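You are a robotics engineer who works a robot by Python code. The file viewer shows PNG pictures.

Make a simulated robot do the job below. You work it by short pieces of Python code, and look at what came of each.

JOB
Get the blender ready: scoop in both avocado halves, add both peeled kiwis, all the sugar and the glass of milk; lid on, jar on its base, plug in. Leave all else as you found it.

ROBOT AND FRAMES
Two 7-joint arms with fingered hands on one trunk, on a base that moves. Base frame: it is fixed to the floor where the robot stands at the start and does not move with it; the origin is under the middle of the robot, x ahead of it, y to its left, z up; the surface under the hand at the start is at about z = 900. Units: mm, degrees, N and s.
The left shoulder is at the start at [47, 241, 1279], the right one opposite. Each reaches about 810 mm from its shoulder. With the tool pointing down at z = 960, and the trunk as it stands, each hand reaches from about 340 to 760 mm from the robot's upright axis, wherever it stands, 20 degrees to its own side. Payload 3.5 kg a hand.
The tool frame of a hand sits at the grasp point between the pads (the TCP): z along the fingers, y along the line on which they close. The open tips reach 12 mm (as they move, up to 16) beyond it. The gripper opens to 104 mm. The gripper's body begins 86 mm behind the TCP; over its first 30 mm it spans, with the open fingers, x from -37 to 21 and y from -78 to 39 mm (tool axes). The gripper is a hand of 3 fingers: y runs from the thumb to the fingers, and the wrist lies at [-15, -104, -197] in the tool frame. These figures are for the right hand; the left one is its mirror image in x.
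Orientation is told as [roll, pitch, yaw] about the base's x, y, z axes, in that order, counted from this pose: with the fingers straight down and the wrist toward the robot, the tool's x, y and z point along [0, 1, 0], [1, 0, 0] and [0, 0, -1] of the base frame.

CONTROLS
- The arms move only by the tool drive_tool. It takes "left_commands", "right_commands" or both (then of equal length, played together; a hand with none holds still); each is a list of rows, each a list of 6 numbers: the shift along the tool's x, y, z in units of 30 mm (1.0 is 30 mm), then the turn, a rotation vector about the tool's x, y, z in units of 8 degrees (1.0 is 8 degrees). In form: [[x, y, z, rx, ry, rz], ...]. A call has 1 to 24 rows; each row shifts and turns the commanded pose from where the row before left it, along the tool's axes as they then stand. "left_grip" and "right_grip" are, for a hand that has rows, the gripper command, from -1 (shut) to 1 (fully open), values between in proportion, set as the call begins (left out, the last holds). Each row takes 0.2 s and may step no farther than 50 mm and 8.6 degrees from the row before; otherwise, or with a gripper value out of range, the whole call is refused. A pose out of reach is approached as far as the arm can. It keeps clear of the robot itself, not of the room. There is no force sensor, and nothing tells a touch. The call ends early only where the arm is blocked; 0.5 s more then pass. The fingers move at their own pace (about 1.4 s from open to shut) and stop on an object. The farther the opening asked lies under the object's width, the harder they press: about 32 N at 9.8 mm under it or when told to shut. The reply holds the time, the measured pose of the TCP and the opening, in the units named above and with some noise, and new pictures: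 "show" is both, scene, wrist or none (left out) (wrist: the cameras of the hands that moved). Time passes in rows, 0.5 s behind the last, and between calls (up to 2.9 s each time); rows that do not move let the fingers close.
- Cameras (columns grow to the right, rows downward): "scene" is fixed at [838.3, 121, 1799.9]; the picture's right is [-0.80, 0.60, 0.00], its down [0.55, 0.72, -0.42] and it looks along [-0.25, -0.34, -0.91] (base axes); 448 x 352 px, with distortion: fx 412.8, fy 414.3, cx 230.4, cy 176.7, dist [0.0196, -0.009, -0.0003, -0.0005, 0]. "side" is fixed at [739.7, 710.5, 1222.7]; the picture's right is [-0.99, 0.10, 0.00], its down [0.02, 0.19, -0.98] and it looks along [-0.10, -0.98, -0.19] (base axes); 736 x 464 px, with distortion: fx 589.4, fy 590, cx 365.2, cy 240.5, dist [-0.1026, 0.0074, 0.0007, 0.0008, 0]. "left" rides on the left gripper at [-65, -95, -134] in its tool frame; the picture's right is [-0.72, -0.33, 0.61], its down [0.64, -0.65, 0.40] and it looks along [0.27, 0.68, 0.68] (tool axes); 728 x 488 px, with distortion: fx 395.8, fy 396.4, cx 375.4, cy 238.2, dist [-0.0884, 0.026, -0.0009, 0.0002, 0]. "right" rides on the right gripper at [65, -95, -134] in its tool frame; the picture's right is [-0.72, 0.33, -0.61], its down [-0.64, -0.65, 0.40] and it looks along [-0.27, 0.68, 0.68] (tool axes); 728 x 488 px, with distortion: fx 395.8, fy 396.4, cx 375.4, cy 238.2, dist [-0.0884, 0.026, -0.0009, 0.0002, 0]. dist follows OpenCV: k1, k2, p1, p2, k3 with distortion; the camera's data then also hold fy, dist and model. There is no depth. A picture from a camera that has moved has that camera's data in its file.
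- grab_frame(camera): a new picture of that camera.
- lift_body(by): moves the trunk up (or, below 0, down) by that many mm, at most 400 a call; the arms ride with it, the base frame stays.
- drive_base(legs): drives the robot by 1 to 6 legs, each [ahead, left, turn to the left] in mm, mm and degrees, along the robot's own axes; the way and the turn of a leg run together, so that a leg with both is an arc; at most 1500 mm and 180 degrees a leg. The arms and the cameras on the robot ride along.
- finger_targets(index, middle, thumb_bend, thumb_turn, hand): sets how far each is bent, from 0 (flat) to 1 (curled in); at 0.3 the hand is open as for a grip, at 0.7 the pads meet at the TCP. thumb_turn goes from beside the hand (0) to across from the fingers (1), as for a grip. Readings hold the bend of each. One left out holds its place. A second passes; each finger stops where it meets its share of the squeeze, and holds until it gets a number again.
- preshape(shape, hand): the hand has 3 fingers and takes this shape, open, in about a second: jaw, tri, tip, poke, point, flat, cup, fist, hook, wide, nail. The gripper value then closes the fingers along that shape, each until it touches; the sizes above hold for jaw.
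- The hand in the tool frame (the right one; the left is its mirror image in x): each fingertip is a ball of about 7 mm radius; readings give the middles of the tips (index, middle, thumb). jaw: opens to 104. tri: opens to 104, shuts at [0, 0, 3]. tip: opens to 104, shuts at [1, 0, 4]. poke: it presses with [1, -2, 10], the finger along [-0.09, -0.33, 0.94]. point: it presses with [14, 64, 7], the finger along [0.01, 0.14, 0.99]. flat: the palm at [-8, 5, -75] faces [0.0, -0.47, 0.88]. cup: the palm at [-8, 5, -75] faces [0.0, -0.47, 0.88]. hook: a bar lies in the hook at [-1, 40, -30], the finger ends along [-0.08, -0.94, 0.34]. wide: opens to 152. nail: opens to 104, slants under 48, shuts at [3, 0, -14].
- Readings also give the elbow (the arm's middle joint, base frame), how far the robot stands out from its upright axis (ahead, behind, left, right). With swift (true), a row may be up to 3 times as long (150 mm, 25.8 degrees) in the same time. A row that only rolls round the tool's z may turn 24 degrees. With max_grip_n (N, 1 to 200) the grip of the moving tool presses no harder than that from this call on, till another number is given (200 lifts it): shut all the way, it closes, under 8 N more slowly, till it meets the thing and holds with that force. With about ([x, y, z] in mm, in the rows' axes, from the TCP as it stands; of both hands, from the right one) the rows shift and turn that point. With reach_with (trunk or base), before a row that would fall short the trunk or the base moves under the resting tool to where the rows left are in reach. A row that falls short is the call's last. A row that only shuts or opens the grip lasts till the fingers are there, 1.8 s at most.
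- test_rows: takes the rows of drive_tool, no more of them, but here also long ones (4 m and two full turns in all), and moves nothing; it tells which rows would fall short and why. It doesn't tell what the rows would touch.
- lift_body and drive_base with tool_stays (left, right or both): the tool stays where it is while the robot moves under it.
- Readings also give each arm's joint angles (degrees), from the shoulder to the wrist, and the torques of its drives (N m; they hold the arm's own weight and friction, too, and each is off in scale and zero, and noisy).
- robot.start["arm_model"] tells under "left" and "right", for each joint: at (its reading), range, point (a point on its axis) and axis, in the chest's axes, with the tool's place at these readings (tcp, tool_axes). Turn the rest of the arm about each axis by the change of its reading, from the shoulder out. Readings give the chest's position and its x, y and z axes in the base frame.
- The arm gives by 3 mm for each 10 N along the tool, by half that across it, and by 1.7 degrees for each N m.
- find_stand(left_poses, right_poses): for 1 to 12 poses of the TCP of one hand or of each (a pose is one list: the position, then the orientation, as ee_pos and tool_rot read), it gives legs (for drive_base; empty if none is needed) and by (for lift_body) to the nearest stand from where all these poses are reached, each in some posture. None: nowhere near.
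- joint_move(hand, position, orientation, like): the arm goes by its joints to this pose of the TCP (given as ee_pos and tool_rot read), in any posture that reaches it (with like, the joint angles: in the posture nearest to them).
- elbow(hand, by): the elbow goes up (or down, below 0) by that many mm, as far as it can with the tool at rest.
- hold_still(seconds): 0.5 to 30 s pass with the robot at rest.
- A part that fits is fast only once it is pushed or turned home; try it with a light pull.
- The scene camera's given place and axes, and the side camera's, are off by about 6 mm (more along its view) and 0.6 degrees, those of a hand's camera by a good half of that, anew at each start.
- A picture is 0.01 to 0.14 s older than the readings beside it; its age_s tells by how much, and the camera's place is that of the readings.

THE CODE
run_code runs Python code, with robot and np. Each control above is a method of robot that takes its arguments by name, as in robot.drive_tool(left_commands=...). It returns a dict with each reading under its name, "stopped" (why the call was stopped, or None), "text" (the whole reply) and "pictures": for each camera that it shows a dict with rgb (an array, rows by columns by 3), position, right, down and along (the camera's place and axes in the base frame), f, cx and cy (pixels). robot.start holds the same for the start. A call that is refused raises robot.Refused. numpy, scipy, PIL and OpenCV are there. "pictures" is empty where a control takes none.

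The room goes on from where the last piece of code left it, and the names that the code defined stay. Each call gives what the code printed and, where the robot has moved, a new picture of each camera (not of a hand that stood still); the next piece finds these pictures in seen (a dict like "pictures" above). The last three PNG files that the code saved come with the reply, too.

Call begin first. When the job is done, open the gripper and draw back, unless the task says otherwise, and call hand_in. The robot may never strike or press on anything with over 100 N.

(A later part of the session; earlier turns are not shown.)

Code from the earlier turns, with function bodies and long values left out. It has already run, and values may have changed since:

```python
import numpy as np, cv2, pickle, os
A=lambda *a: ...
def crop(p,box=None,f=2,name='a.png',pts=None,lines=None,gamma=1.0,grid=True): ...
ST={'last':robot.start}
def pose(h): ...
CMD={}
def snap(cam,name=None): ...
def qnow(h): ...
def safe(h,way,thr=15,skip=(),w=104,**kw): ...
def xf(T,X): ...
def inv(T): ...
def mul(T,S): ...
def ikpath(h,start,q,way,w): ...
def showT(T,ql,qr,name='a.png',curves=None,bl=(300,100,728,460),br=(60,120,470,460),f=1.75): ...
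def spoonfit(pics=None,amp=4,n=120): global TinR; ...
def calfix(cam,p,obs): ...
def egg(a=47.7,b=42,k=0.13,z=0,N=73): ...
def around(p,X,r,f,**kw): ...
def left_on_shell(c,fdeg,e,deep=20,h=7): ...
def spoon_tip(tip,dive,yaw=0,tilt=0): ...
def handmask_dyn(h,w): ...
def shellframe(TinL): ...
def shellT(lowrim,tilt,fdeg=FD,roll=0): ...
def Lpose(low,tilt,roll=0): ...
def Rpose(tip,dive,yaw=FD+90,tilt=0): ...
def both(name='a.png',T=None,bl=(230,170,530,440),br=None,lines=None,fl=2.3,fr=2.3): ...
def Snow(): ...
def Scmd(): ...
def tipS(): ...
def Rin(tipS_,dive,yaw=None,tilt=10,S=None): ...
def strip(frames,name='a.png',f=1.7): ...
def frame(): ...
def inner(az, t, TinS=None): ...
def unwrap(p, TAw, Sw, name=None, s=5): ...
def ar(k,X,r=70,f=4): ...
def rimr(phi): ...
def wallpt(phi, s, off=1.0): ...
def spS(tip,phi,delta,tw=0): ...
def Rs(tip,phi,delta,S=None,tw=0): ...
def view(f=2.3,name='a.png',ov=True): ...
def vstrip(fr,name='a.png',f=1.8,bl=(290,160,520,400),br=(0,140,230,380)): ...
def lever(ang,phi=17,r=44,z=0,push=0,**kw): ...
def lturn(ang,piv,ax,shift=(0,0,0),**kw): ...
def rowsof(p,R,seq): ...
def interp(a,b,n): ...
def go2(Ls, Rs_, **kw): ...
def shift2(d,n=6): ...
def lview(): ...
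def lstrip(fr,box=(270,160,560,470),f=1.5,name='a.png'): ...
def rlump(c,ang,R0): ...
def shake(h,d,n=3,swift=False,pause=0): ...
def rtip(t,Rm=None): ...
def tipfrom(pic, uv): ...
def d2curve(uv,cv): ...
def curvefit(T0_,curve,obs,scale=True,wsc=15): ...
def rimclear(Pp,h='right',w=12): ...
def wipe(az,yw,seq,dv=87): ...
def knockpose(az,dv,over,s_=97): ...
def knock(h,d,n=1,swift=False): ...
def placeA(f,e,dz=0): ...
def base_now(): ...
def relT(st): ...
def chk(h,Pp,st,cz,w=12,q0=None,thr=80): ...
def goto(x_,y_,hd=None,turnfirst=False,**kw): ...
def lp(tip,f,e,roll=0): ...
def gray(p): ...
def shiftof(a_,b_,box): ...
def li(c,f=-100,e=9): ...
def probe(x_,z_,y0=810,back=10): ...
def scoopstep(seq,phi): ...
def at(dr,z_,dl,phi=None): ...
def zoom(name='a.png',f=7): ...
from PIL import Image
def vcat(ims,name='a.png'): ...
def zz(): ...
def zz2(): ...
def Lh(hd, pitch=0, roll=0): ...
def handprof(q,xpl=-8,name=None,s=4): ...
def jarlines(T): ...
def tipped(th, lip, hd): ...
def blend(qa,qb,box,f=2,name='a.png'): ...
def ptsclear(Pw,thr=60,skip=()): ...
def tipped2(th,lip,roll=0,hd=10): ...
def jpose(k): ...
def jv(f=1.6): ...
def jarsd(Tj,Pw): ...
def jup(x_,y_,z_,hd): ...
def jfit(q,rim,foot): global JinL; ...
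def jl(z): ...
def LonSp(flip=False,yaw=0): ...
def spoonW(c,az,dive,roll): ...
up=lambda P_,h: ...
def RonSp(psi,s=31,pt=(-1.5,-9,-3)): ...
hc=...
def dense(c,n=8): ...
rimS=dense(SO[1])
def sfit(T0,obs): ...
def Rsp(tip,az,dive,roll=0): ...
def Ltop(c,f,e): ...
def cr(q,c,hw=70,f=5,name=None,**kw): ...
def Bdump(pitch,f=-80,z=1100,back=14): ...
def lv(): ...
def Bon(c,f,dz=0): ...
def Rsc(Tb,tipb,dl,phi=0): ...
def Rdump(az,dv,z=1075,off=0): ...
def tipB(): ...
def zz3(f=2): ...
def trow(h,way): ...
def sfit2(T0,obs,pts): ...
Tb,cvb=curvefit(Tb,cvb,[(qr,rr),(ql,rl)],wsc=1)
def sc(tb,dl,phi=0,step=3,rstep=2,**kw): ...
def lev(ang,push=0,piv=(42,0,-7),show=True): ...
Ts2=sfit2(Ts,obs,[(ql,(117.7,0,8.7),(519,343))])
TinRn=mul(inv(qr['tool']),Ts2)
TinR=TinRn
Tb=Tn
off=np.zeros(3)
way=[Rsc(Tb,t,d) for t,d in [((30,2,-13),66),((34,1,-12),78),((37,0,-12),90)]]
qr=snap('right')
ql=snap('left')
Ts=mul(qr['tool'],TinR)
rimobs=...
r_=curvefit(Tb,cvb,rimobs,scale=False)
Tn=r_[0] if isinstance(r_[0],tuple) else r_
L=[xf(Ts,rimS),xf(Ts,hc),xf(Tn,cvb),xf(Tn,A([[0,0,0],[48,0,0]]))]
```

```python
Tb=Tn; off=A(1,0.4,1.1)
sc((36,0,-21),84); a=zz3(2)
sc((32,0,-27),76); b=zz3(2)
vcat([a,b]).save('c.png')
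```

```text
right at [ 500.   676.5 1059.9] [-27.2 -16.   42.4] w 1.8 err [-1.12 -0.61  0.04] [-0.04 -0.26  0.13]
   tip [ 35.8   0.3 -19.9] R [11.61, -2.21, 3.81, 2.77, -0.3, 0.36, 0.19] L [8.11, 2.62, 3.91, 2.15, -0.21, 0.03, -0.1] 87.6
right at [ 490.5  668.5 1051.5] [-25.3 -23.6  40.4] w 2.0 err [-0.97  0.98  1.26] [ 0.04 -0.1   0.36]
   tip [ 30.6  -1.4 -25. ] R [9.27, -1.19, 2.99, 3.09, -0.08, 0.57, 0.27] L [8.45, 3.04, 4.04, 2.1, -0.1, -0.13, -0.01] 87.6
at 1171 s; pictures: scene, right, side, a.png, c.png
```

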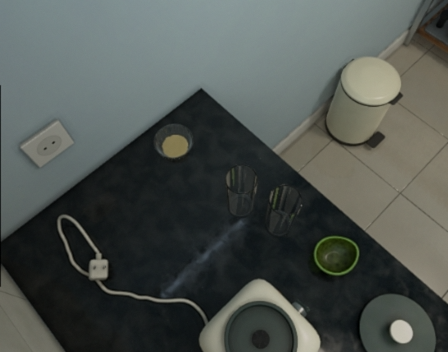

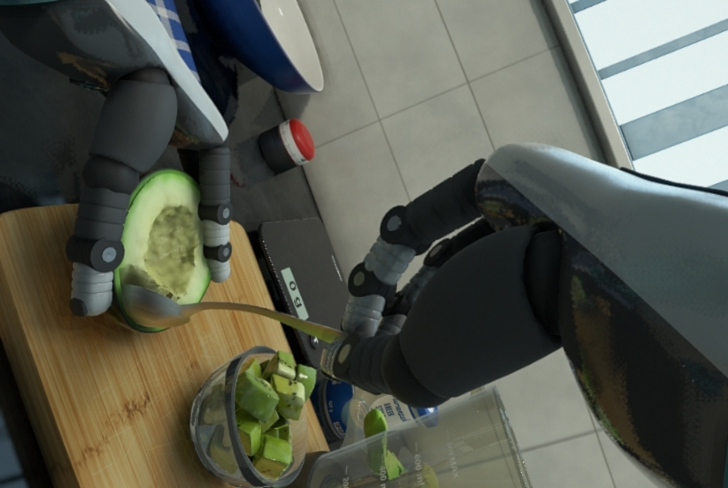

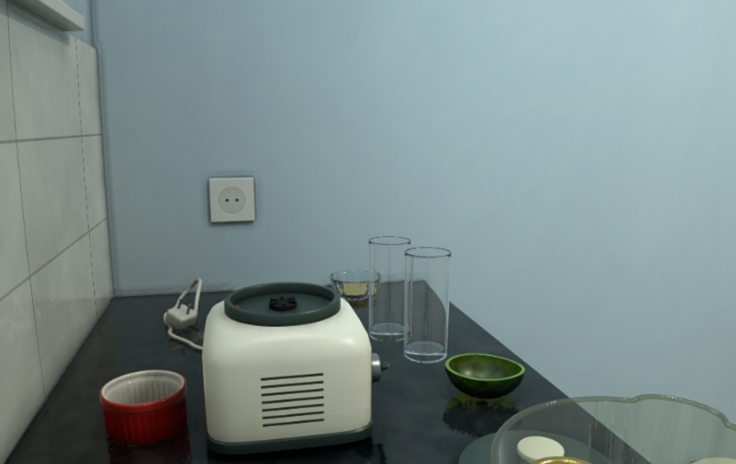

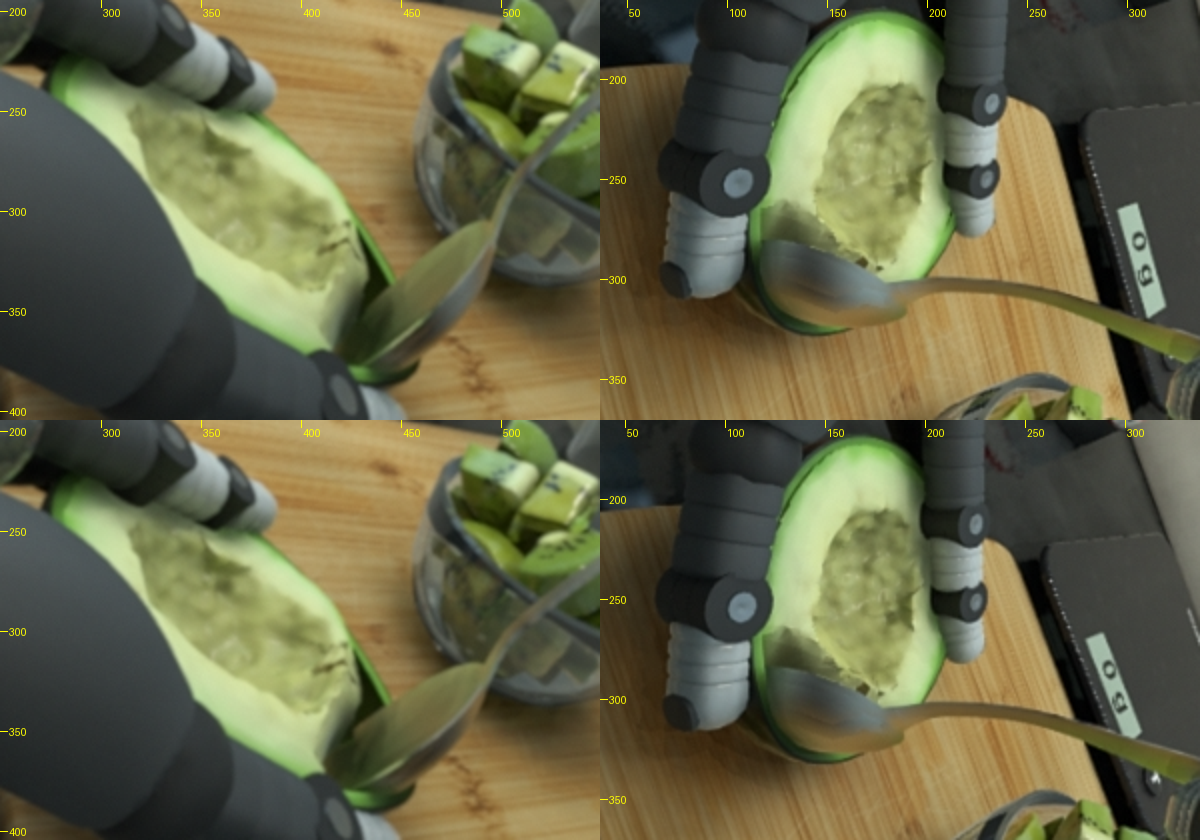

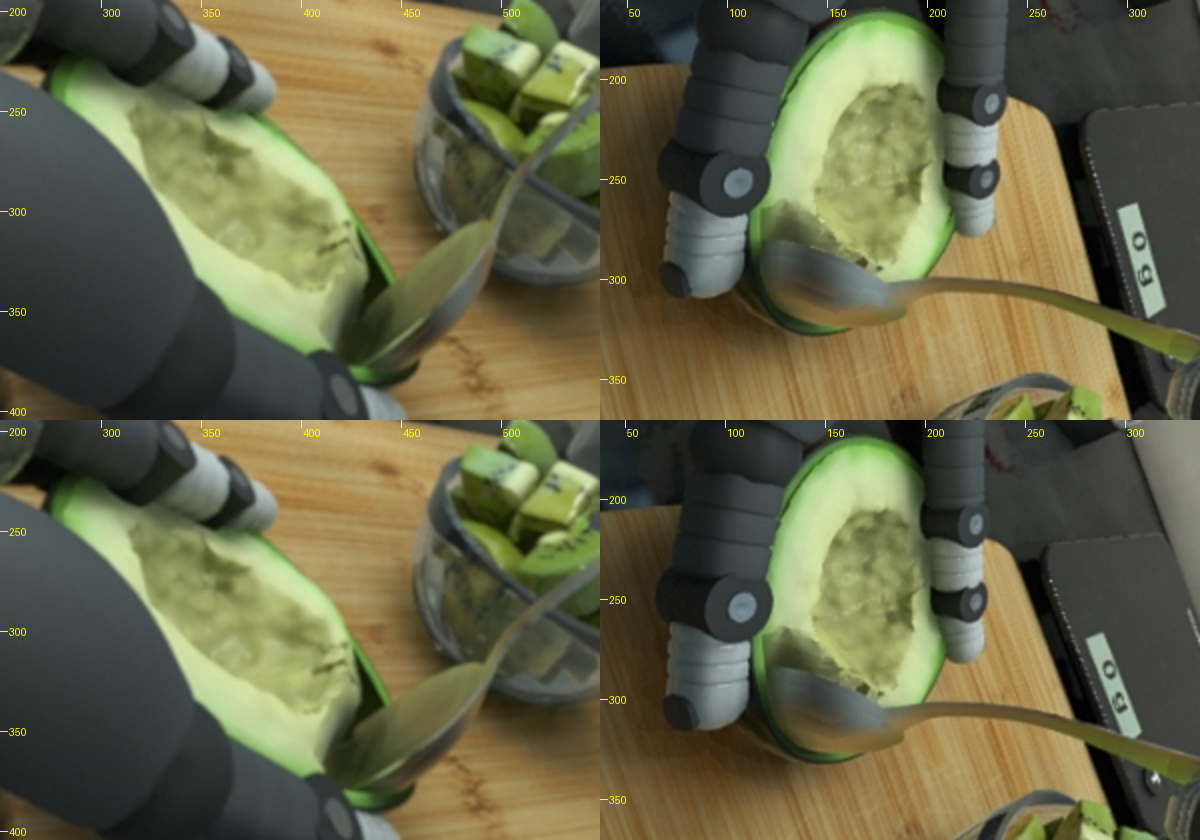

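```python
def vv(ims,name='c.png'):
    W=max(i.width for i in ims); H=sum(i.height for i in ims); im=Image.new('RGB',(W,H)); y=0
    for i in ims: im.paste(i,(0,y)); y+=i.height
    im.save(name)
sc((25,0,-31),70); a=zz3(2)
sc((17,0,-33),62); b=zz3(2)
vv([a,b])
```

```text
right at [ 486.   663.1 1045.4] [-23.9 -29.2  38.5] w 2.4 err [-0.78 -0.81  2.93] [-0.16 -0.12  0.27]
   tip [ 24.9  -0.2 -27.1] R [9.07, -1.19, 2.23, 2.76, 0.18, 0.6, 0.15] L [9.16, 1.83, 3.75, 2.67, -0.06, -0.19, -0.05] 87.5
right at [ 480.6  658.6 1032.6] [-21.2 -36.9  35.4] w 2.2 err [ 0.44  0.32 -0.5 ] [-0.01 -0.23  0.22]
   tip [ 15.3   0.7 -32.4] R [10.13, -1.38, 4.04, 3.74, -0.66, 0.5, 0.15] L [9.52, 2.08, 3.92, 2.75, -0.14, -0.15, -0.19] 87.7
at 1174 s; pictures: scene, right, side, c.png
```

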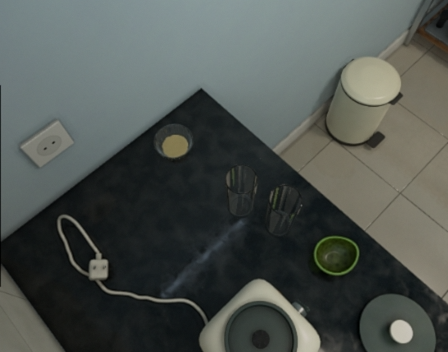

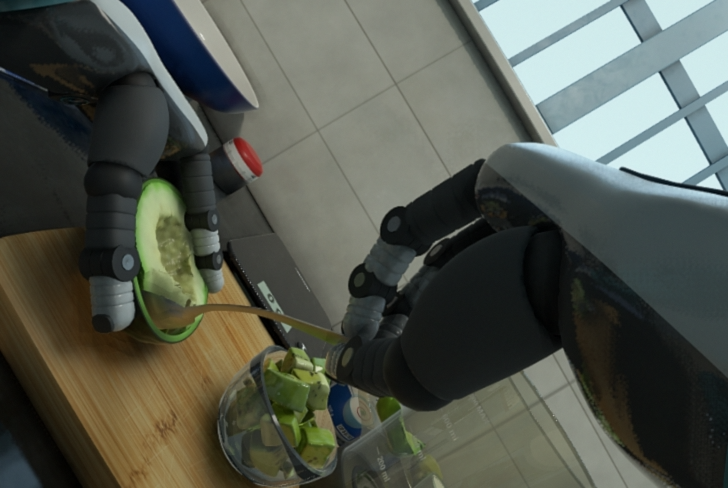

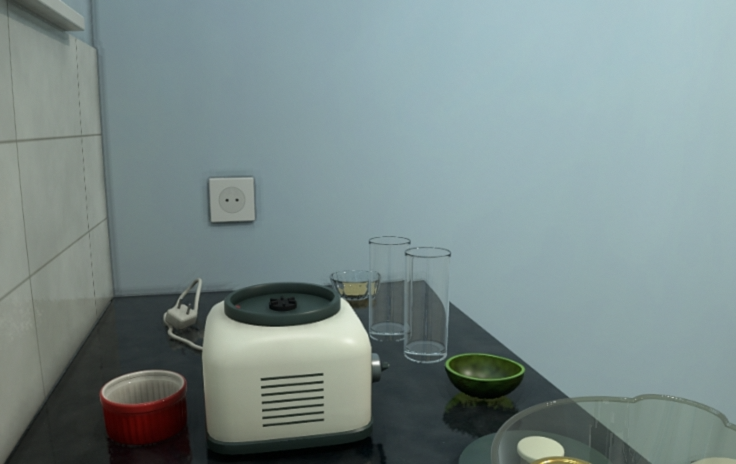

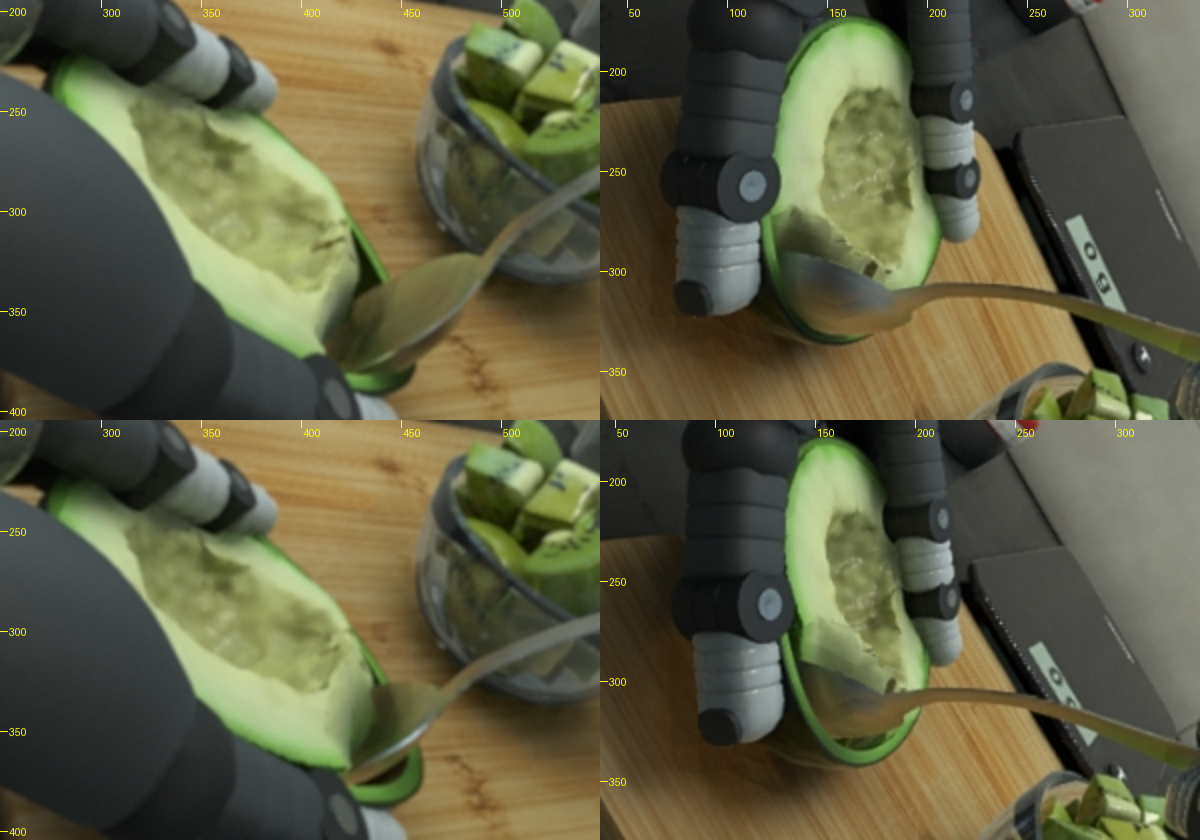

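```python
print(trow('right',[Rsc(Tb,t,d) for t,d in [((9,0,-33),52),((1,0,-33),43),((-8,0,-32),35),((-16,0,-29),28)]]))
sc((9,0,-33),52); a=zz3(2)
sc((1,0,-33),43); b=zz3(2)
vv([a,b])
```

```text
every row is in reach
right fingertips at the last pose, as now bent (base frame): [[447.0, 651.0, 977.0], [451.0, 636.0, 976.0], [455.0, 647.0, 963.0]]
right at [ 470.4  651.7 1020.7] [-16.8 -46.1  30.4] w 2.2 err [-1.13  0.63  0.24] [-0.11 -0.3   0.1 ]
   tip [  8.   -0.6 -31.9] R [8.83, -1.14, 2.32, 4.49, -0.17, 0.61, 0.2] L [8.2, 2.43, 3.75, 2.75, -0.29, -0.34, -0.1] 87.4
right at [ 464.1  643.9 1006.7] [-10.8 -53.7  23.8] w 2.7 err [-1.12 -3.47  0.08] [-0.27  0.   -0.13]
   tip [  3.6   2.  -31.5] R [7.12, -2.18, 0.9, 4.29, 0.22, 0.98, 0.33] L [8.67, 0.87, 2.93, 3.92, -0.15, -0.82, -0.07] 87.5
at 1178 s; pictures: scene, right, side, c.png
```

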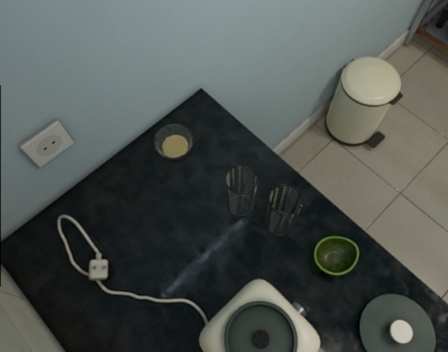

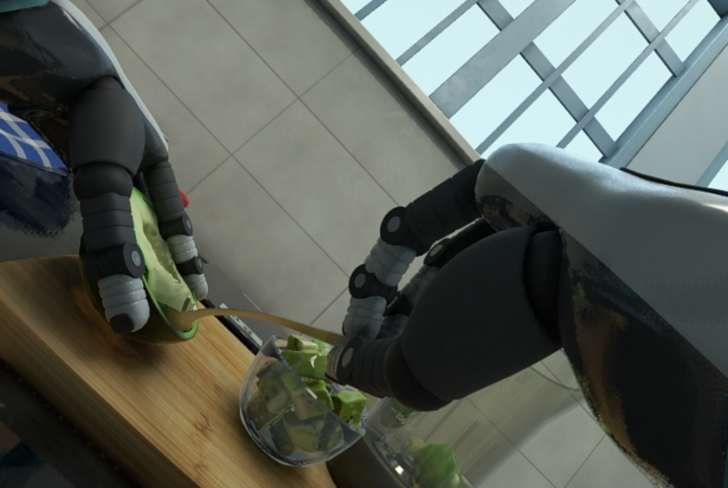

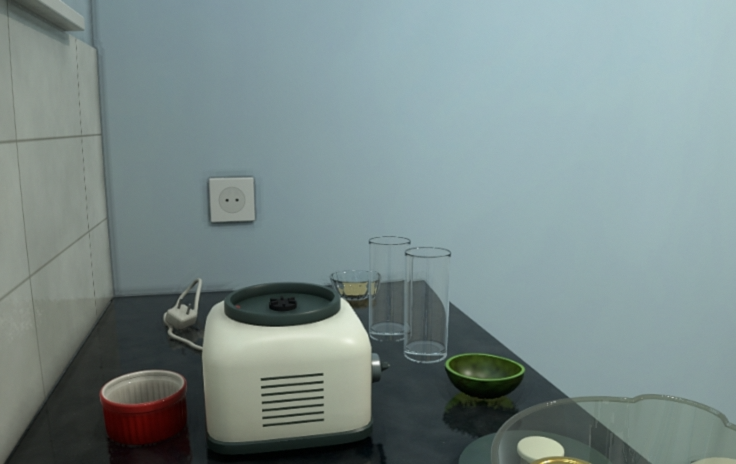

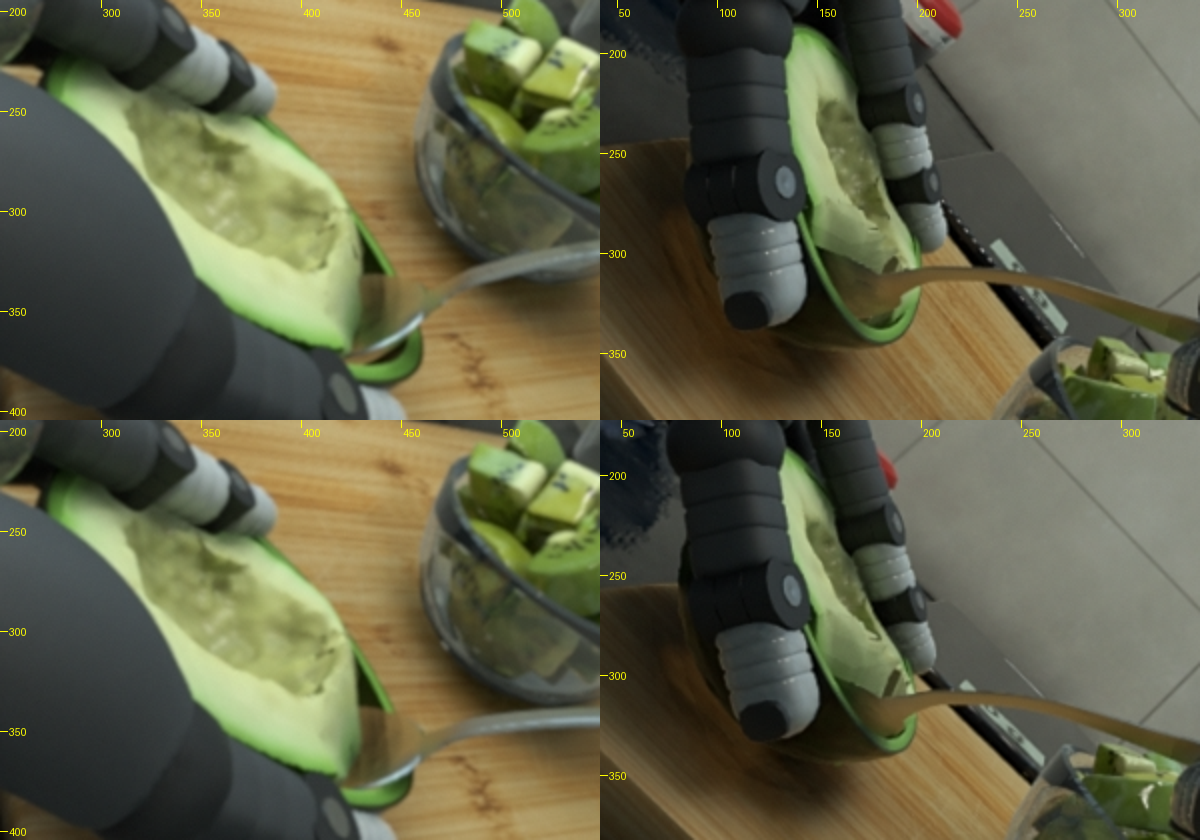

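```python
sc((-4,0,-32),37); a=zz3(2)
sc((-9,0,-31),32); b=zz3(2)
vv([a,b])
```

```text
right at [460.1 642.8 998.3] [ -4.8 -58.7  18. ] w 2.6 err [-1.44 -2.88  1.15] [-0.08  0.06  0.26]
   tip [ -1.9   0.2 -29.5] R [5.21, -2.73, 0.04, 3.35, 0.15, 1.03, 0.31] L [8.01, -0.15, 2.58, 4.37, 0.02, -1.01, 0.09] 87.6
right at [458.6 645.3 989.8] [  1.  -62.5  12.2] w 2.8 err [-0.86 -0.41  0.88] [-0.28  0.05  0.51]
   tip [ -8.8  -1.1 -29.7] R [7.39, -3.12, 0.93, 4.87, -0.42, 0.33, 0.27] L [7.8, -0.78, 3.94, 4.64, -0.42, -1.14, -0.08] 88.2
at 1180 s; pictures: scene, right, side, c.png
```

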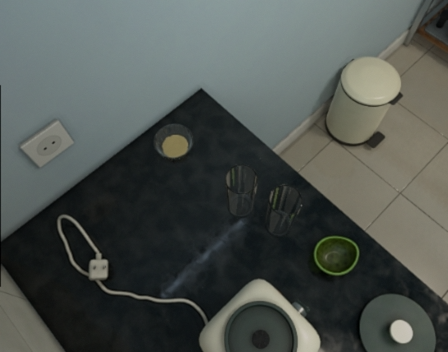

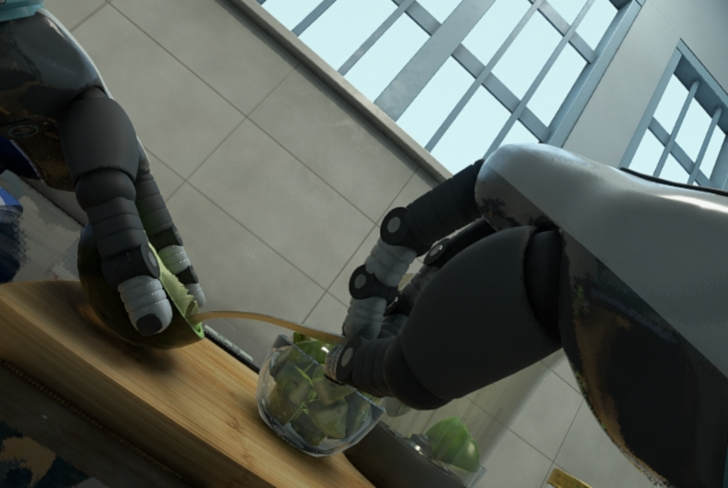

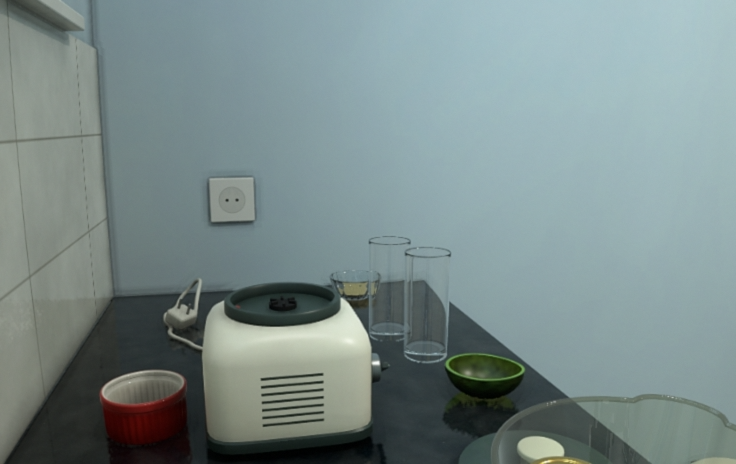

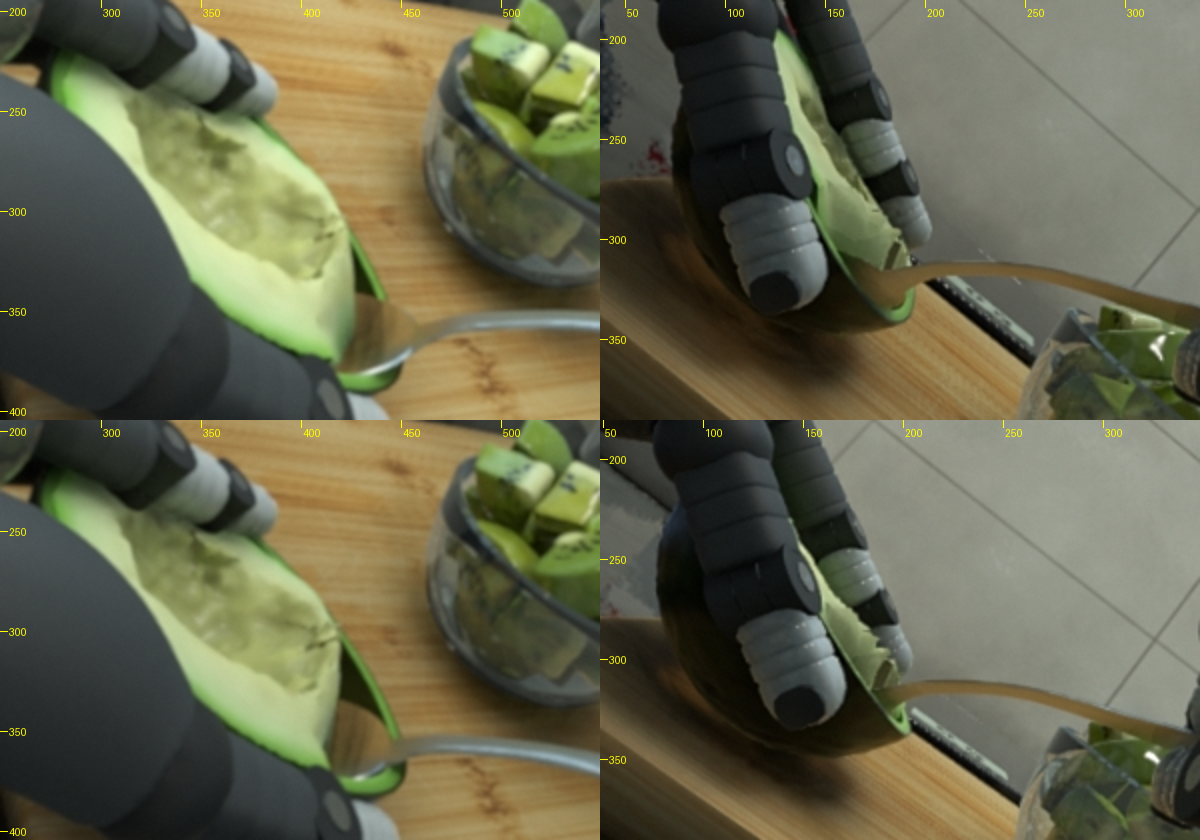

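```python
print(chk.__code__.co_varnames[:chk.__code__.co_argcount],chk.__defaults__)
for t,d in [((-9,0,-31),32),((-15,0,-29),28),((-21,0,-26),24),((-26,0,-22),20)]:
    print(t,d,chk('right',Rsc(Tb,t,d),w=10))
sc((-15,0,-29),28); a=zz3(3); vv([a])
```

```text
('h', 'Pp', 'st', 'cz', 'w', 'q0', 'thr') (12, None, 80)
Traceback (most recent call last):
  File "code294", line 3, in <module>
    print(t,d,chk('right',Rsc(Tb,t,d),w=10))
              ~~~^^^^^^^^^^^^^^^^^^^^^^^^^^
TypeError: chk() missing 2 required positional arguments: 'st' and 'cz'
at 1180 s; pictures: none, as the robot has not moved
```

```python
st=base_now(); cz=ST['last']['chest position'][2]; print(st,cz)
for t,d in [((-9,0,-31),32),((-15,0,-29),28),((-21,0,-26),24),((-26,0,-22),20)]:
    print(t,d,chk('right',Rsc(Tb,t,d),st,cz,w=10,q0=qnow('right')))
```

```text
[-19.4 713.1  -9.9] 1308.5
(-9, 0, -31) 32 ([20, 20, -64, 97, -86, -41, 108], 0.0, {'counter': (64, 'hand9'), 'kbowl': (30, 'hand8')})
(-15, 0, -29) 28 ([20, 19, -65, 92, -93, -45, 117], 0.0, {'counter': (54, 'hand9'), 'kbowl': (29, 'hand8')})
(-21, 0, -26) 24 ([20, 17, -66, 88, -99, -49, 125], 0.0, {'counter': (45, 'hand9'), 'kbowl': (29, 'hand8')})
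(-26, 0, -22) 20 ([21, 15, -68, 83, -103, -53, 132], 0.1, {'counter': (37, 'hand9'), 'kbowl': (30, 'hand8')})
at 1180 s; pictures: none, as the robot has not moved
```

```python
sc((-15,0,-29),28); a=zz3(2)
sc((-21,0,-26),24); b=zz3(2)
vv([a,b])
```

```text
right at [456.1 645.  982.4] [  7.8 -65.2   5.1] w 2.7 err [-3.35 -2.55 -1.04] [-0.06  0.17  0.31]
   tip [-11.6  -1.3 -29. ] R [7.55, -3.12, 0.4, 4.65, -0.29, 0.78, 0.26] L [7.97, -0.44, 3.56, 4.97, -0.45, -1.2, -0.09] 88.2
right at [459.1 646.9 978.3] [ 15.7 -67.7  -3.3] w 3.2 err [-0.72 -2.78 -0.37] [-0.    0.07 -0.04]
   tip [-19.4   1.5 -24.8] R [7.69, -3.97, 0.37, 4.89, -0.5, 0.48, 0.28] L [8.12, -0.9, 3.81, 4.83, -0.47, -1.13, -0.05] 88.5
at 1184 s; pictures: scene, right, side, c.png
```

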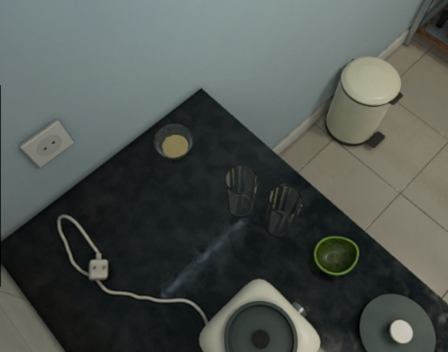

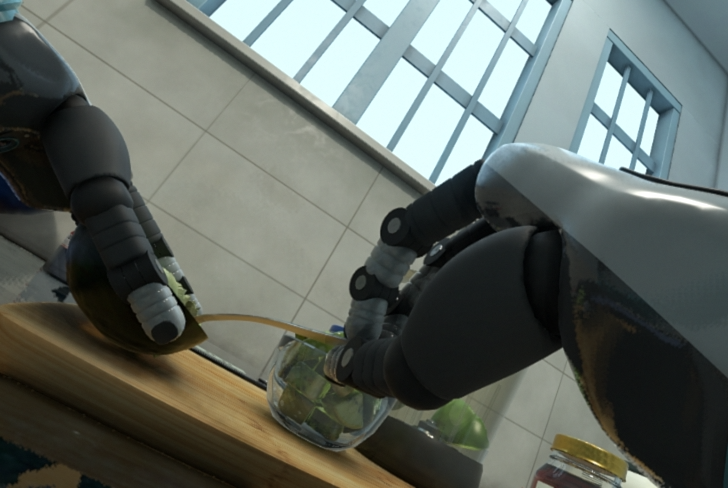

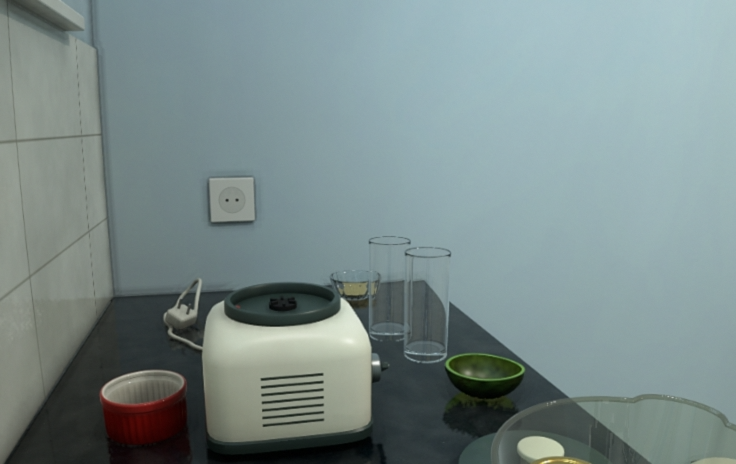

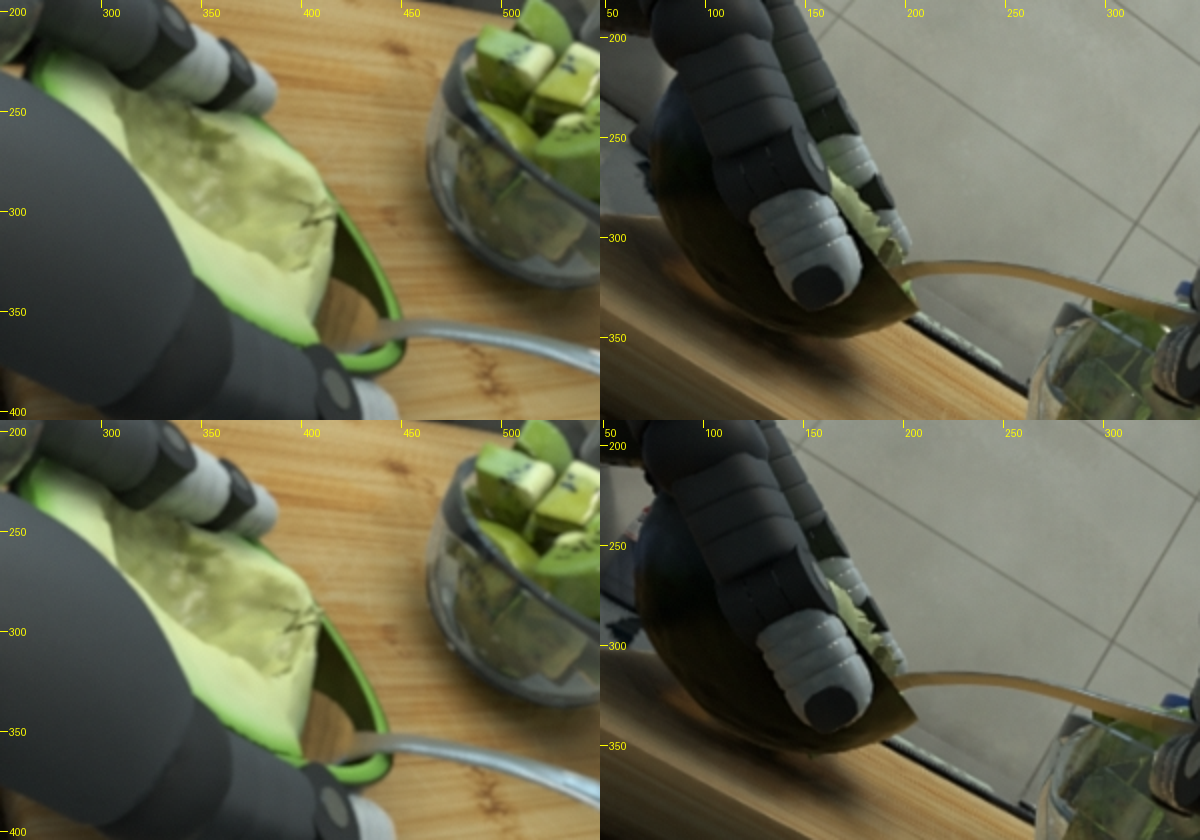

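```python
sc((-16,0,-25),24); a=zz3(2)
sc((-15,0,-19),22); b=zz3(2)
vv([a,b])
```

```text
right at [457.5 645.6 977.9] [ 16.1 -67.8  -3.6] w 2.7 err [ 0.69  0.03 -1.02] [ 0.14 -0.04  0.03]
   tip [-17.5   0.9 -24.6] R [6.81, -0.76, 1.93, 5.32, -0.47, -0.51, 0.03] L [9.63, 2.2, 4.07, 2.69, -0.17, -0.07, -0.1] 87.7
right at [455.4 642.1 979.9] [ 21.  -68.9  -8.4] w 2.7 err [ 0.44 -0.57 -0.34] [ 0.25 -0.15  0.19]
   tip [-16.1   0.5 -17.6] R [6.96, -0.78, 2.51, 4.78, -0.61, -0.82, 0.08] L [9.49, 3.19, 4.77, 1.85, -0.24, 0.31, -0.09] 87.4
at 1189 s; pictures: scene, right, left, side, c.png
```

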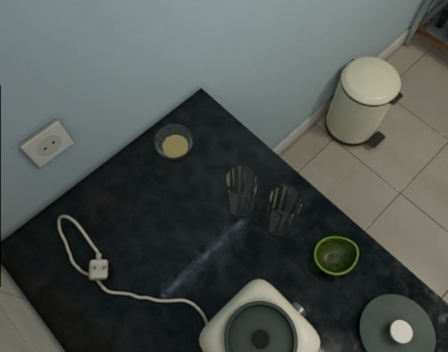

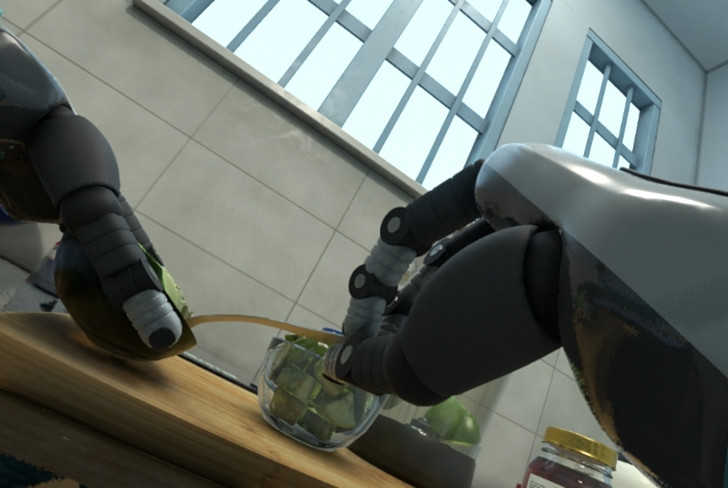

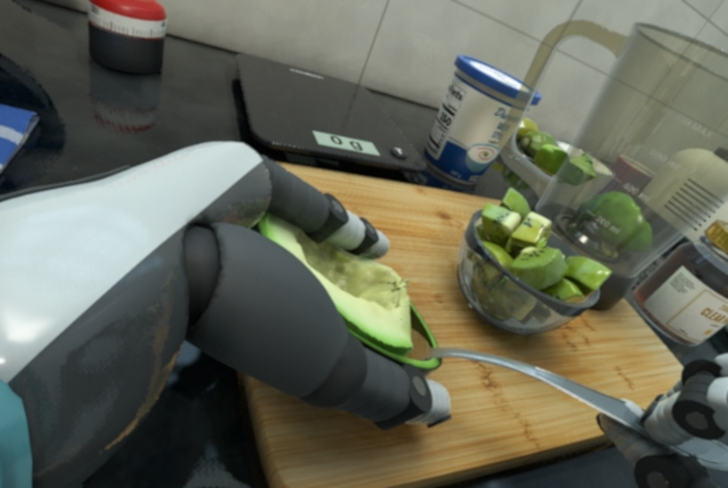

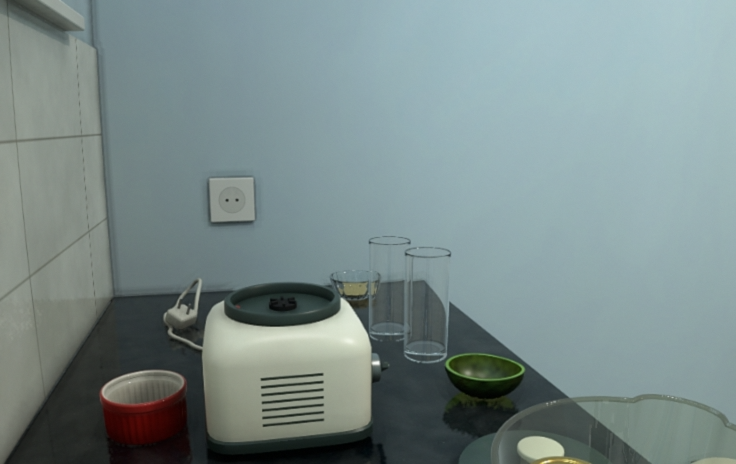

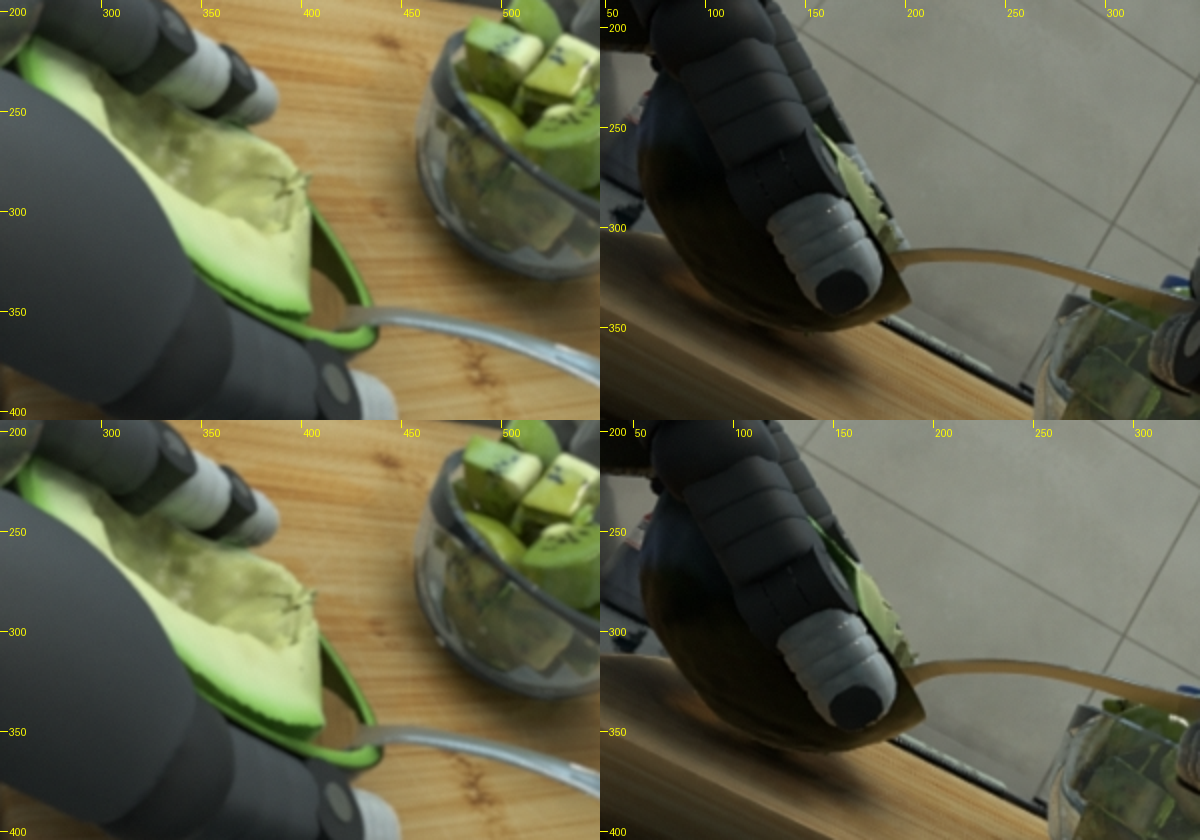

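```python
qr=snap('right'); ql=snap('left')
Ts=mul(qr['tool'],TinR)
L=[xf(Ts,rimS),xf(Ts,hc),xf(Tb,cvb)]
crop(ql,(240,190,540,410),4,'a.png',lines=L,gamma=1)
crop(qr,(30,190,360,400),4,'b.png',lines=L,gamma=0.55)
```

```text
at 1192 s; pictures: a.png, b.png
```

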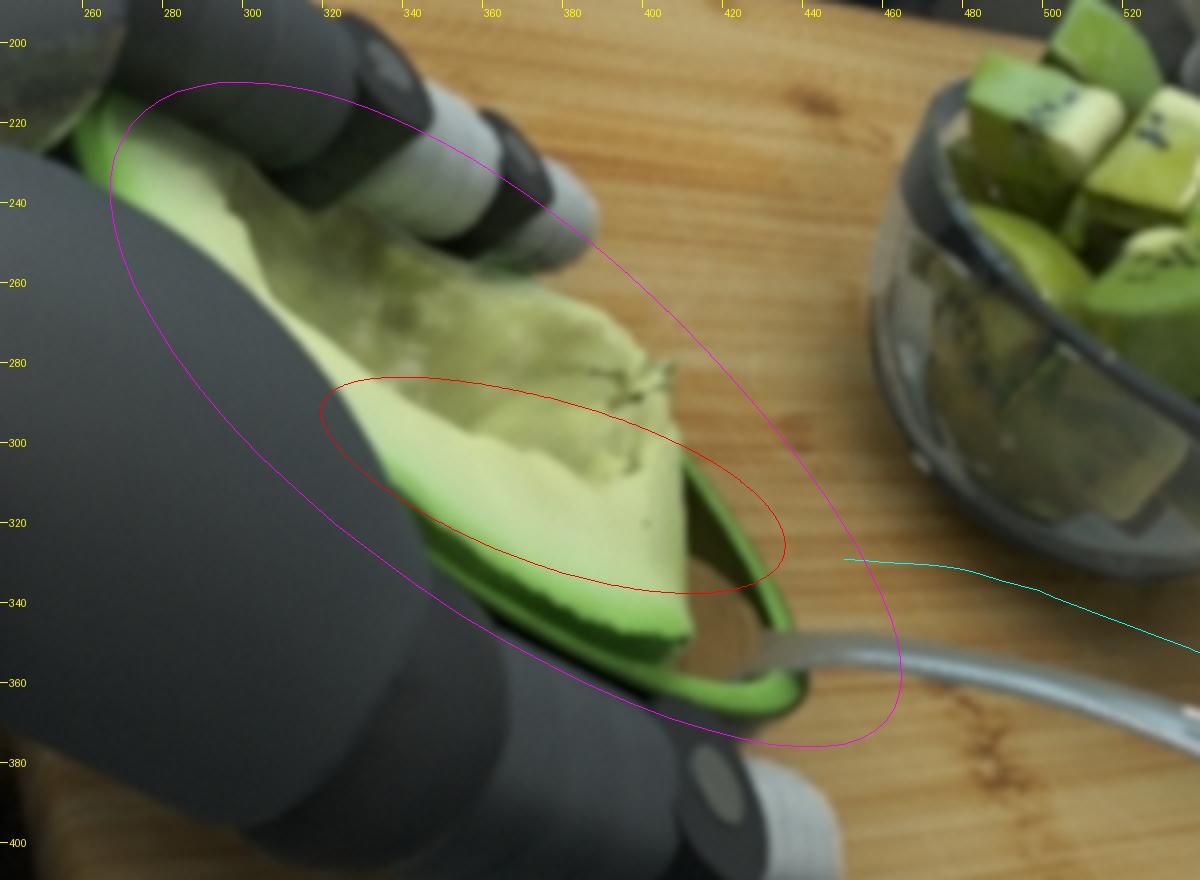

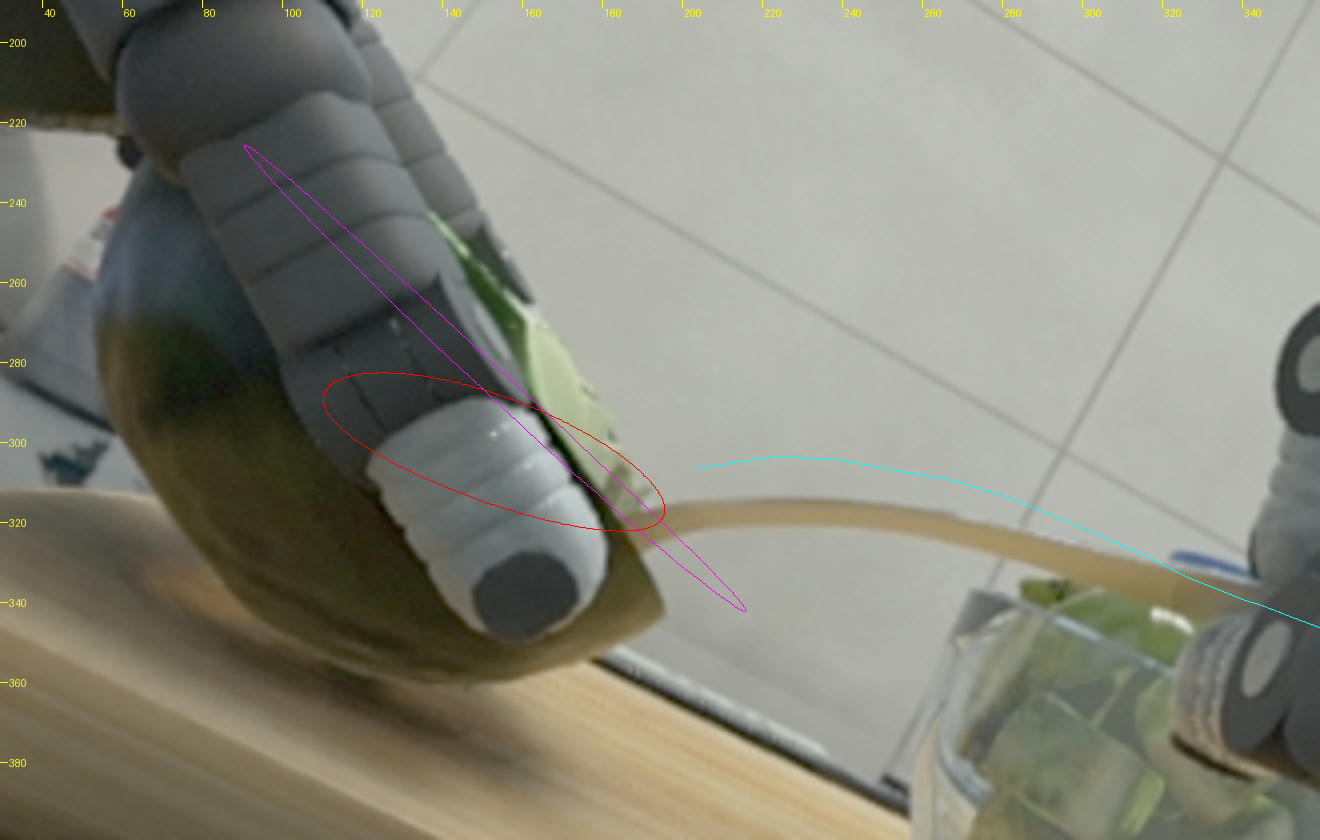

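```python
obs=[(ql,hc,[(450,350),(480,353),(510,359),(538,367)]),(qr,hc,[(205,317),(230,316),(270,320),(300,327),(325,336)])]
Ts2=sfit2(Ts,obs,[(ql,(117.7,0,8.7),(427,353))])
rimobs=[(ql,[(258,228),(261,217),(412,304),(424,319),(436,341),(440,358),(432,367),(416,367),(392,360),(370,347),(349,333)]),
        (qr,[(195,342),(188,326),(172,303),(162,290)])]
r_=curvefit(Tb,cvb,rimobs,scale=False); Tn=r_[0] if isinstance(r_[0],tuple) else r_
print(Tn[0].round(1),Tn[1].round(2))
def shell_lines(T_):
    out=[xf(T_,cvb)]
    th=np.radians(np.arange(0,181,10))
    out.append(xf(T_,np.c_[48*np.cos(th),0*th,-36*np.sin(th)])); return out
L=[xf(Ts2,rimS),xf(Ts2,hc)]+shell_lines(Tn)
crop(ql,(240,190,540,410),4,'a.png',lines=L,gamma=1)
crop(qr,(30,190,360,400),4,'b.png',lines=L,gamma=0.55)
print('tip in Tn',xf(mul(inv(Tn),Ts2),A(168,0,7.7)).round(1), (Tn[1].T@Ts2[1]).round(2)); print('tip world',xf(Ts2,A(168,0,7.7)).round(1))
print('tip in tool',xf(mul(inv(qr['tool']),Ts2),A(168,0,7.7)).round(1))
```

```text
[-3.4  1.2 -7.3 -1.   9.9  0.8] 0.5
rms 0.7 scale [1. 1.]
[518.9 742.4 950.2] [[-0.84  0.5   0.21]
 [-0.54 -0.79 -0.29]
 [ 0.02 -0.35  0.93]]
tip in Tn [[ -1.8  -3.4 -25.6]] [[-0.85  0.32 -0.41]
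 [-0.28 -0.95 -0.16]
 [-0.44 -0.02  0.9 ]]
tip world [[513.5 753.6 927.4]]
tip in tool [[ 90.3 -35.4  96.7]]
at 1192 s; pictures: a.png, b.png
```

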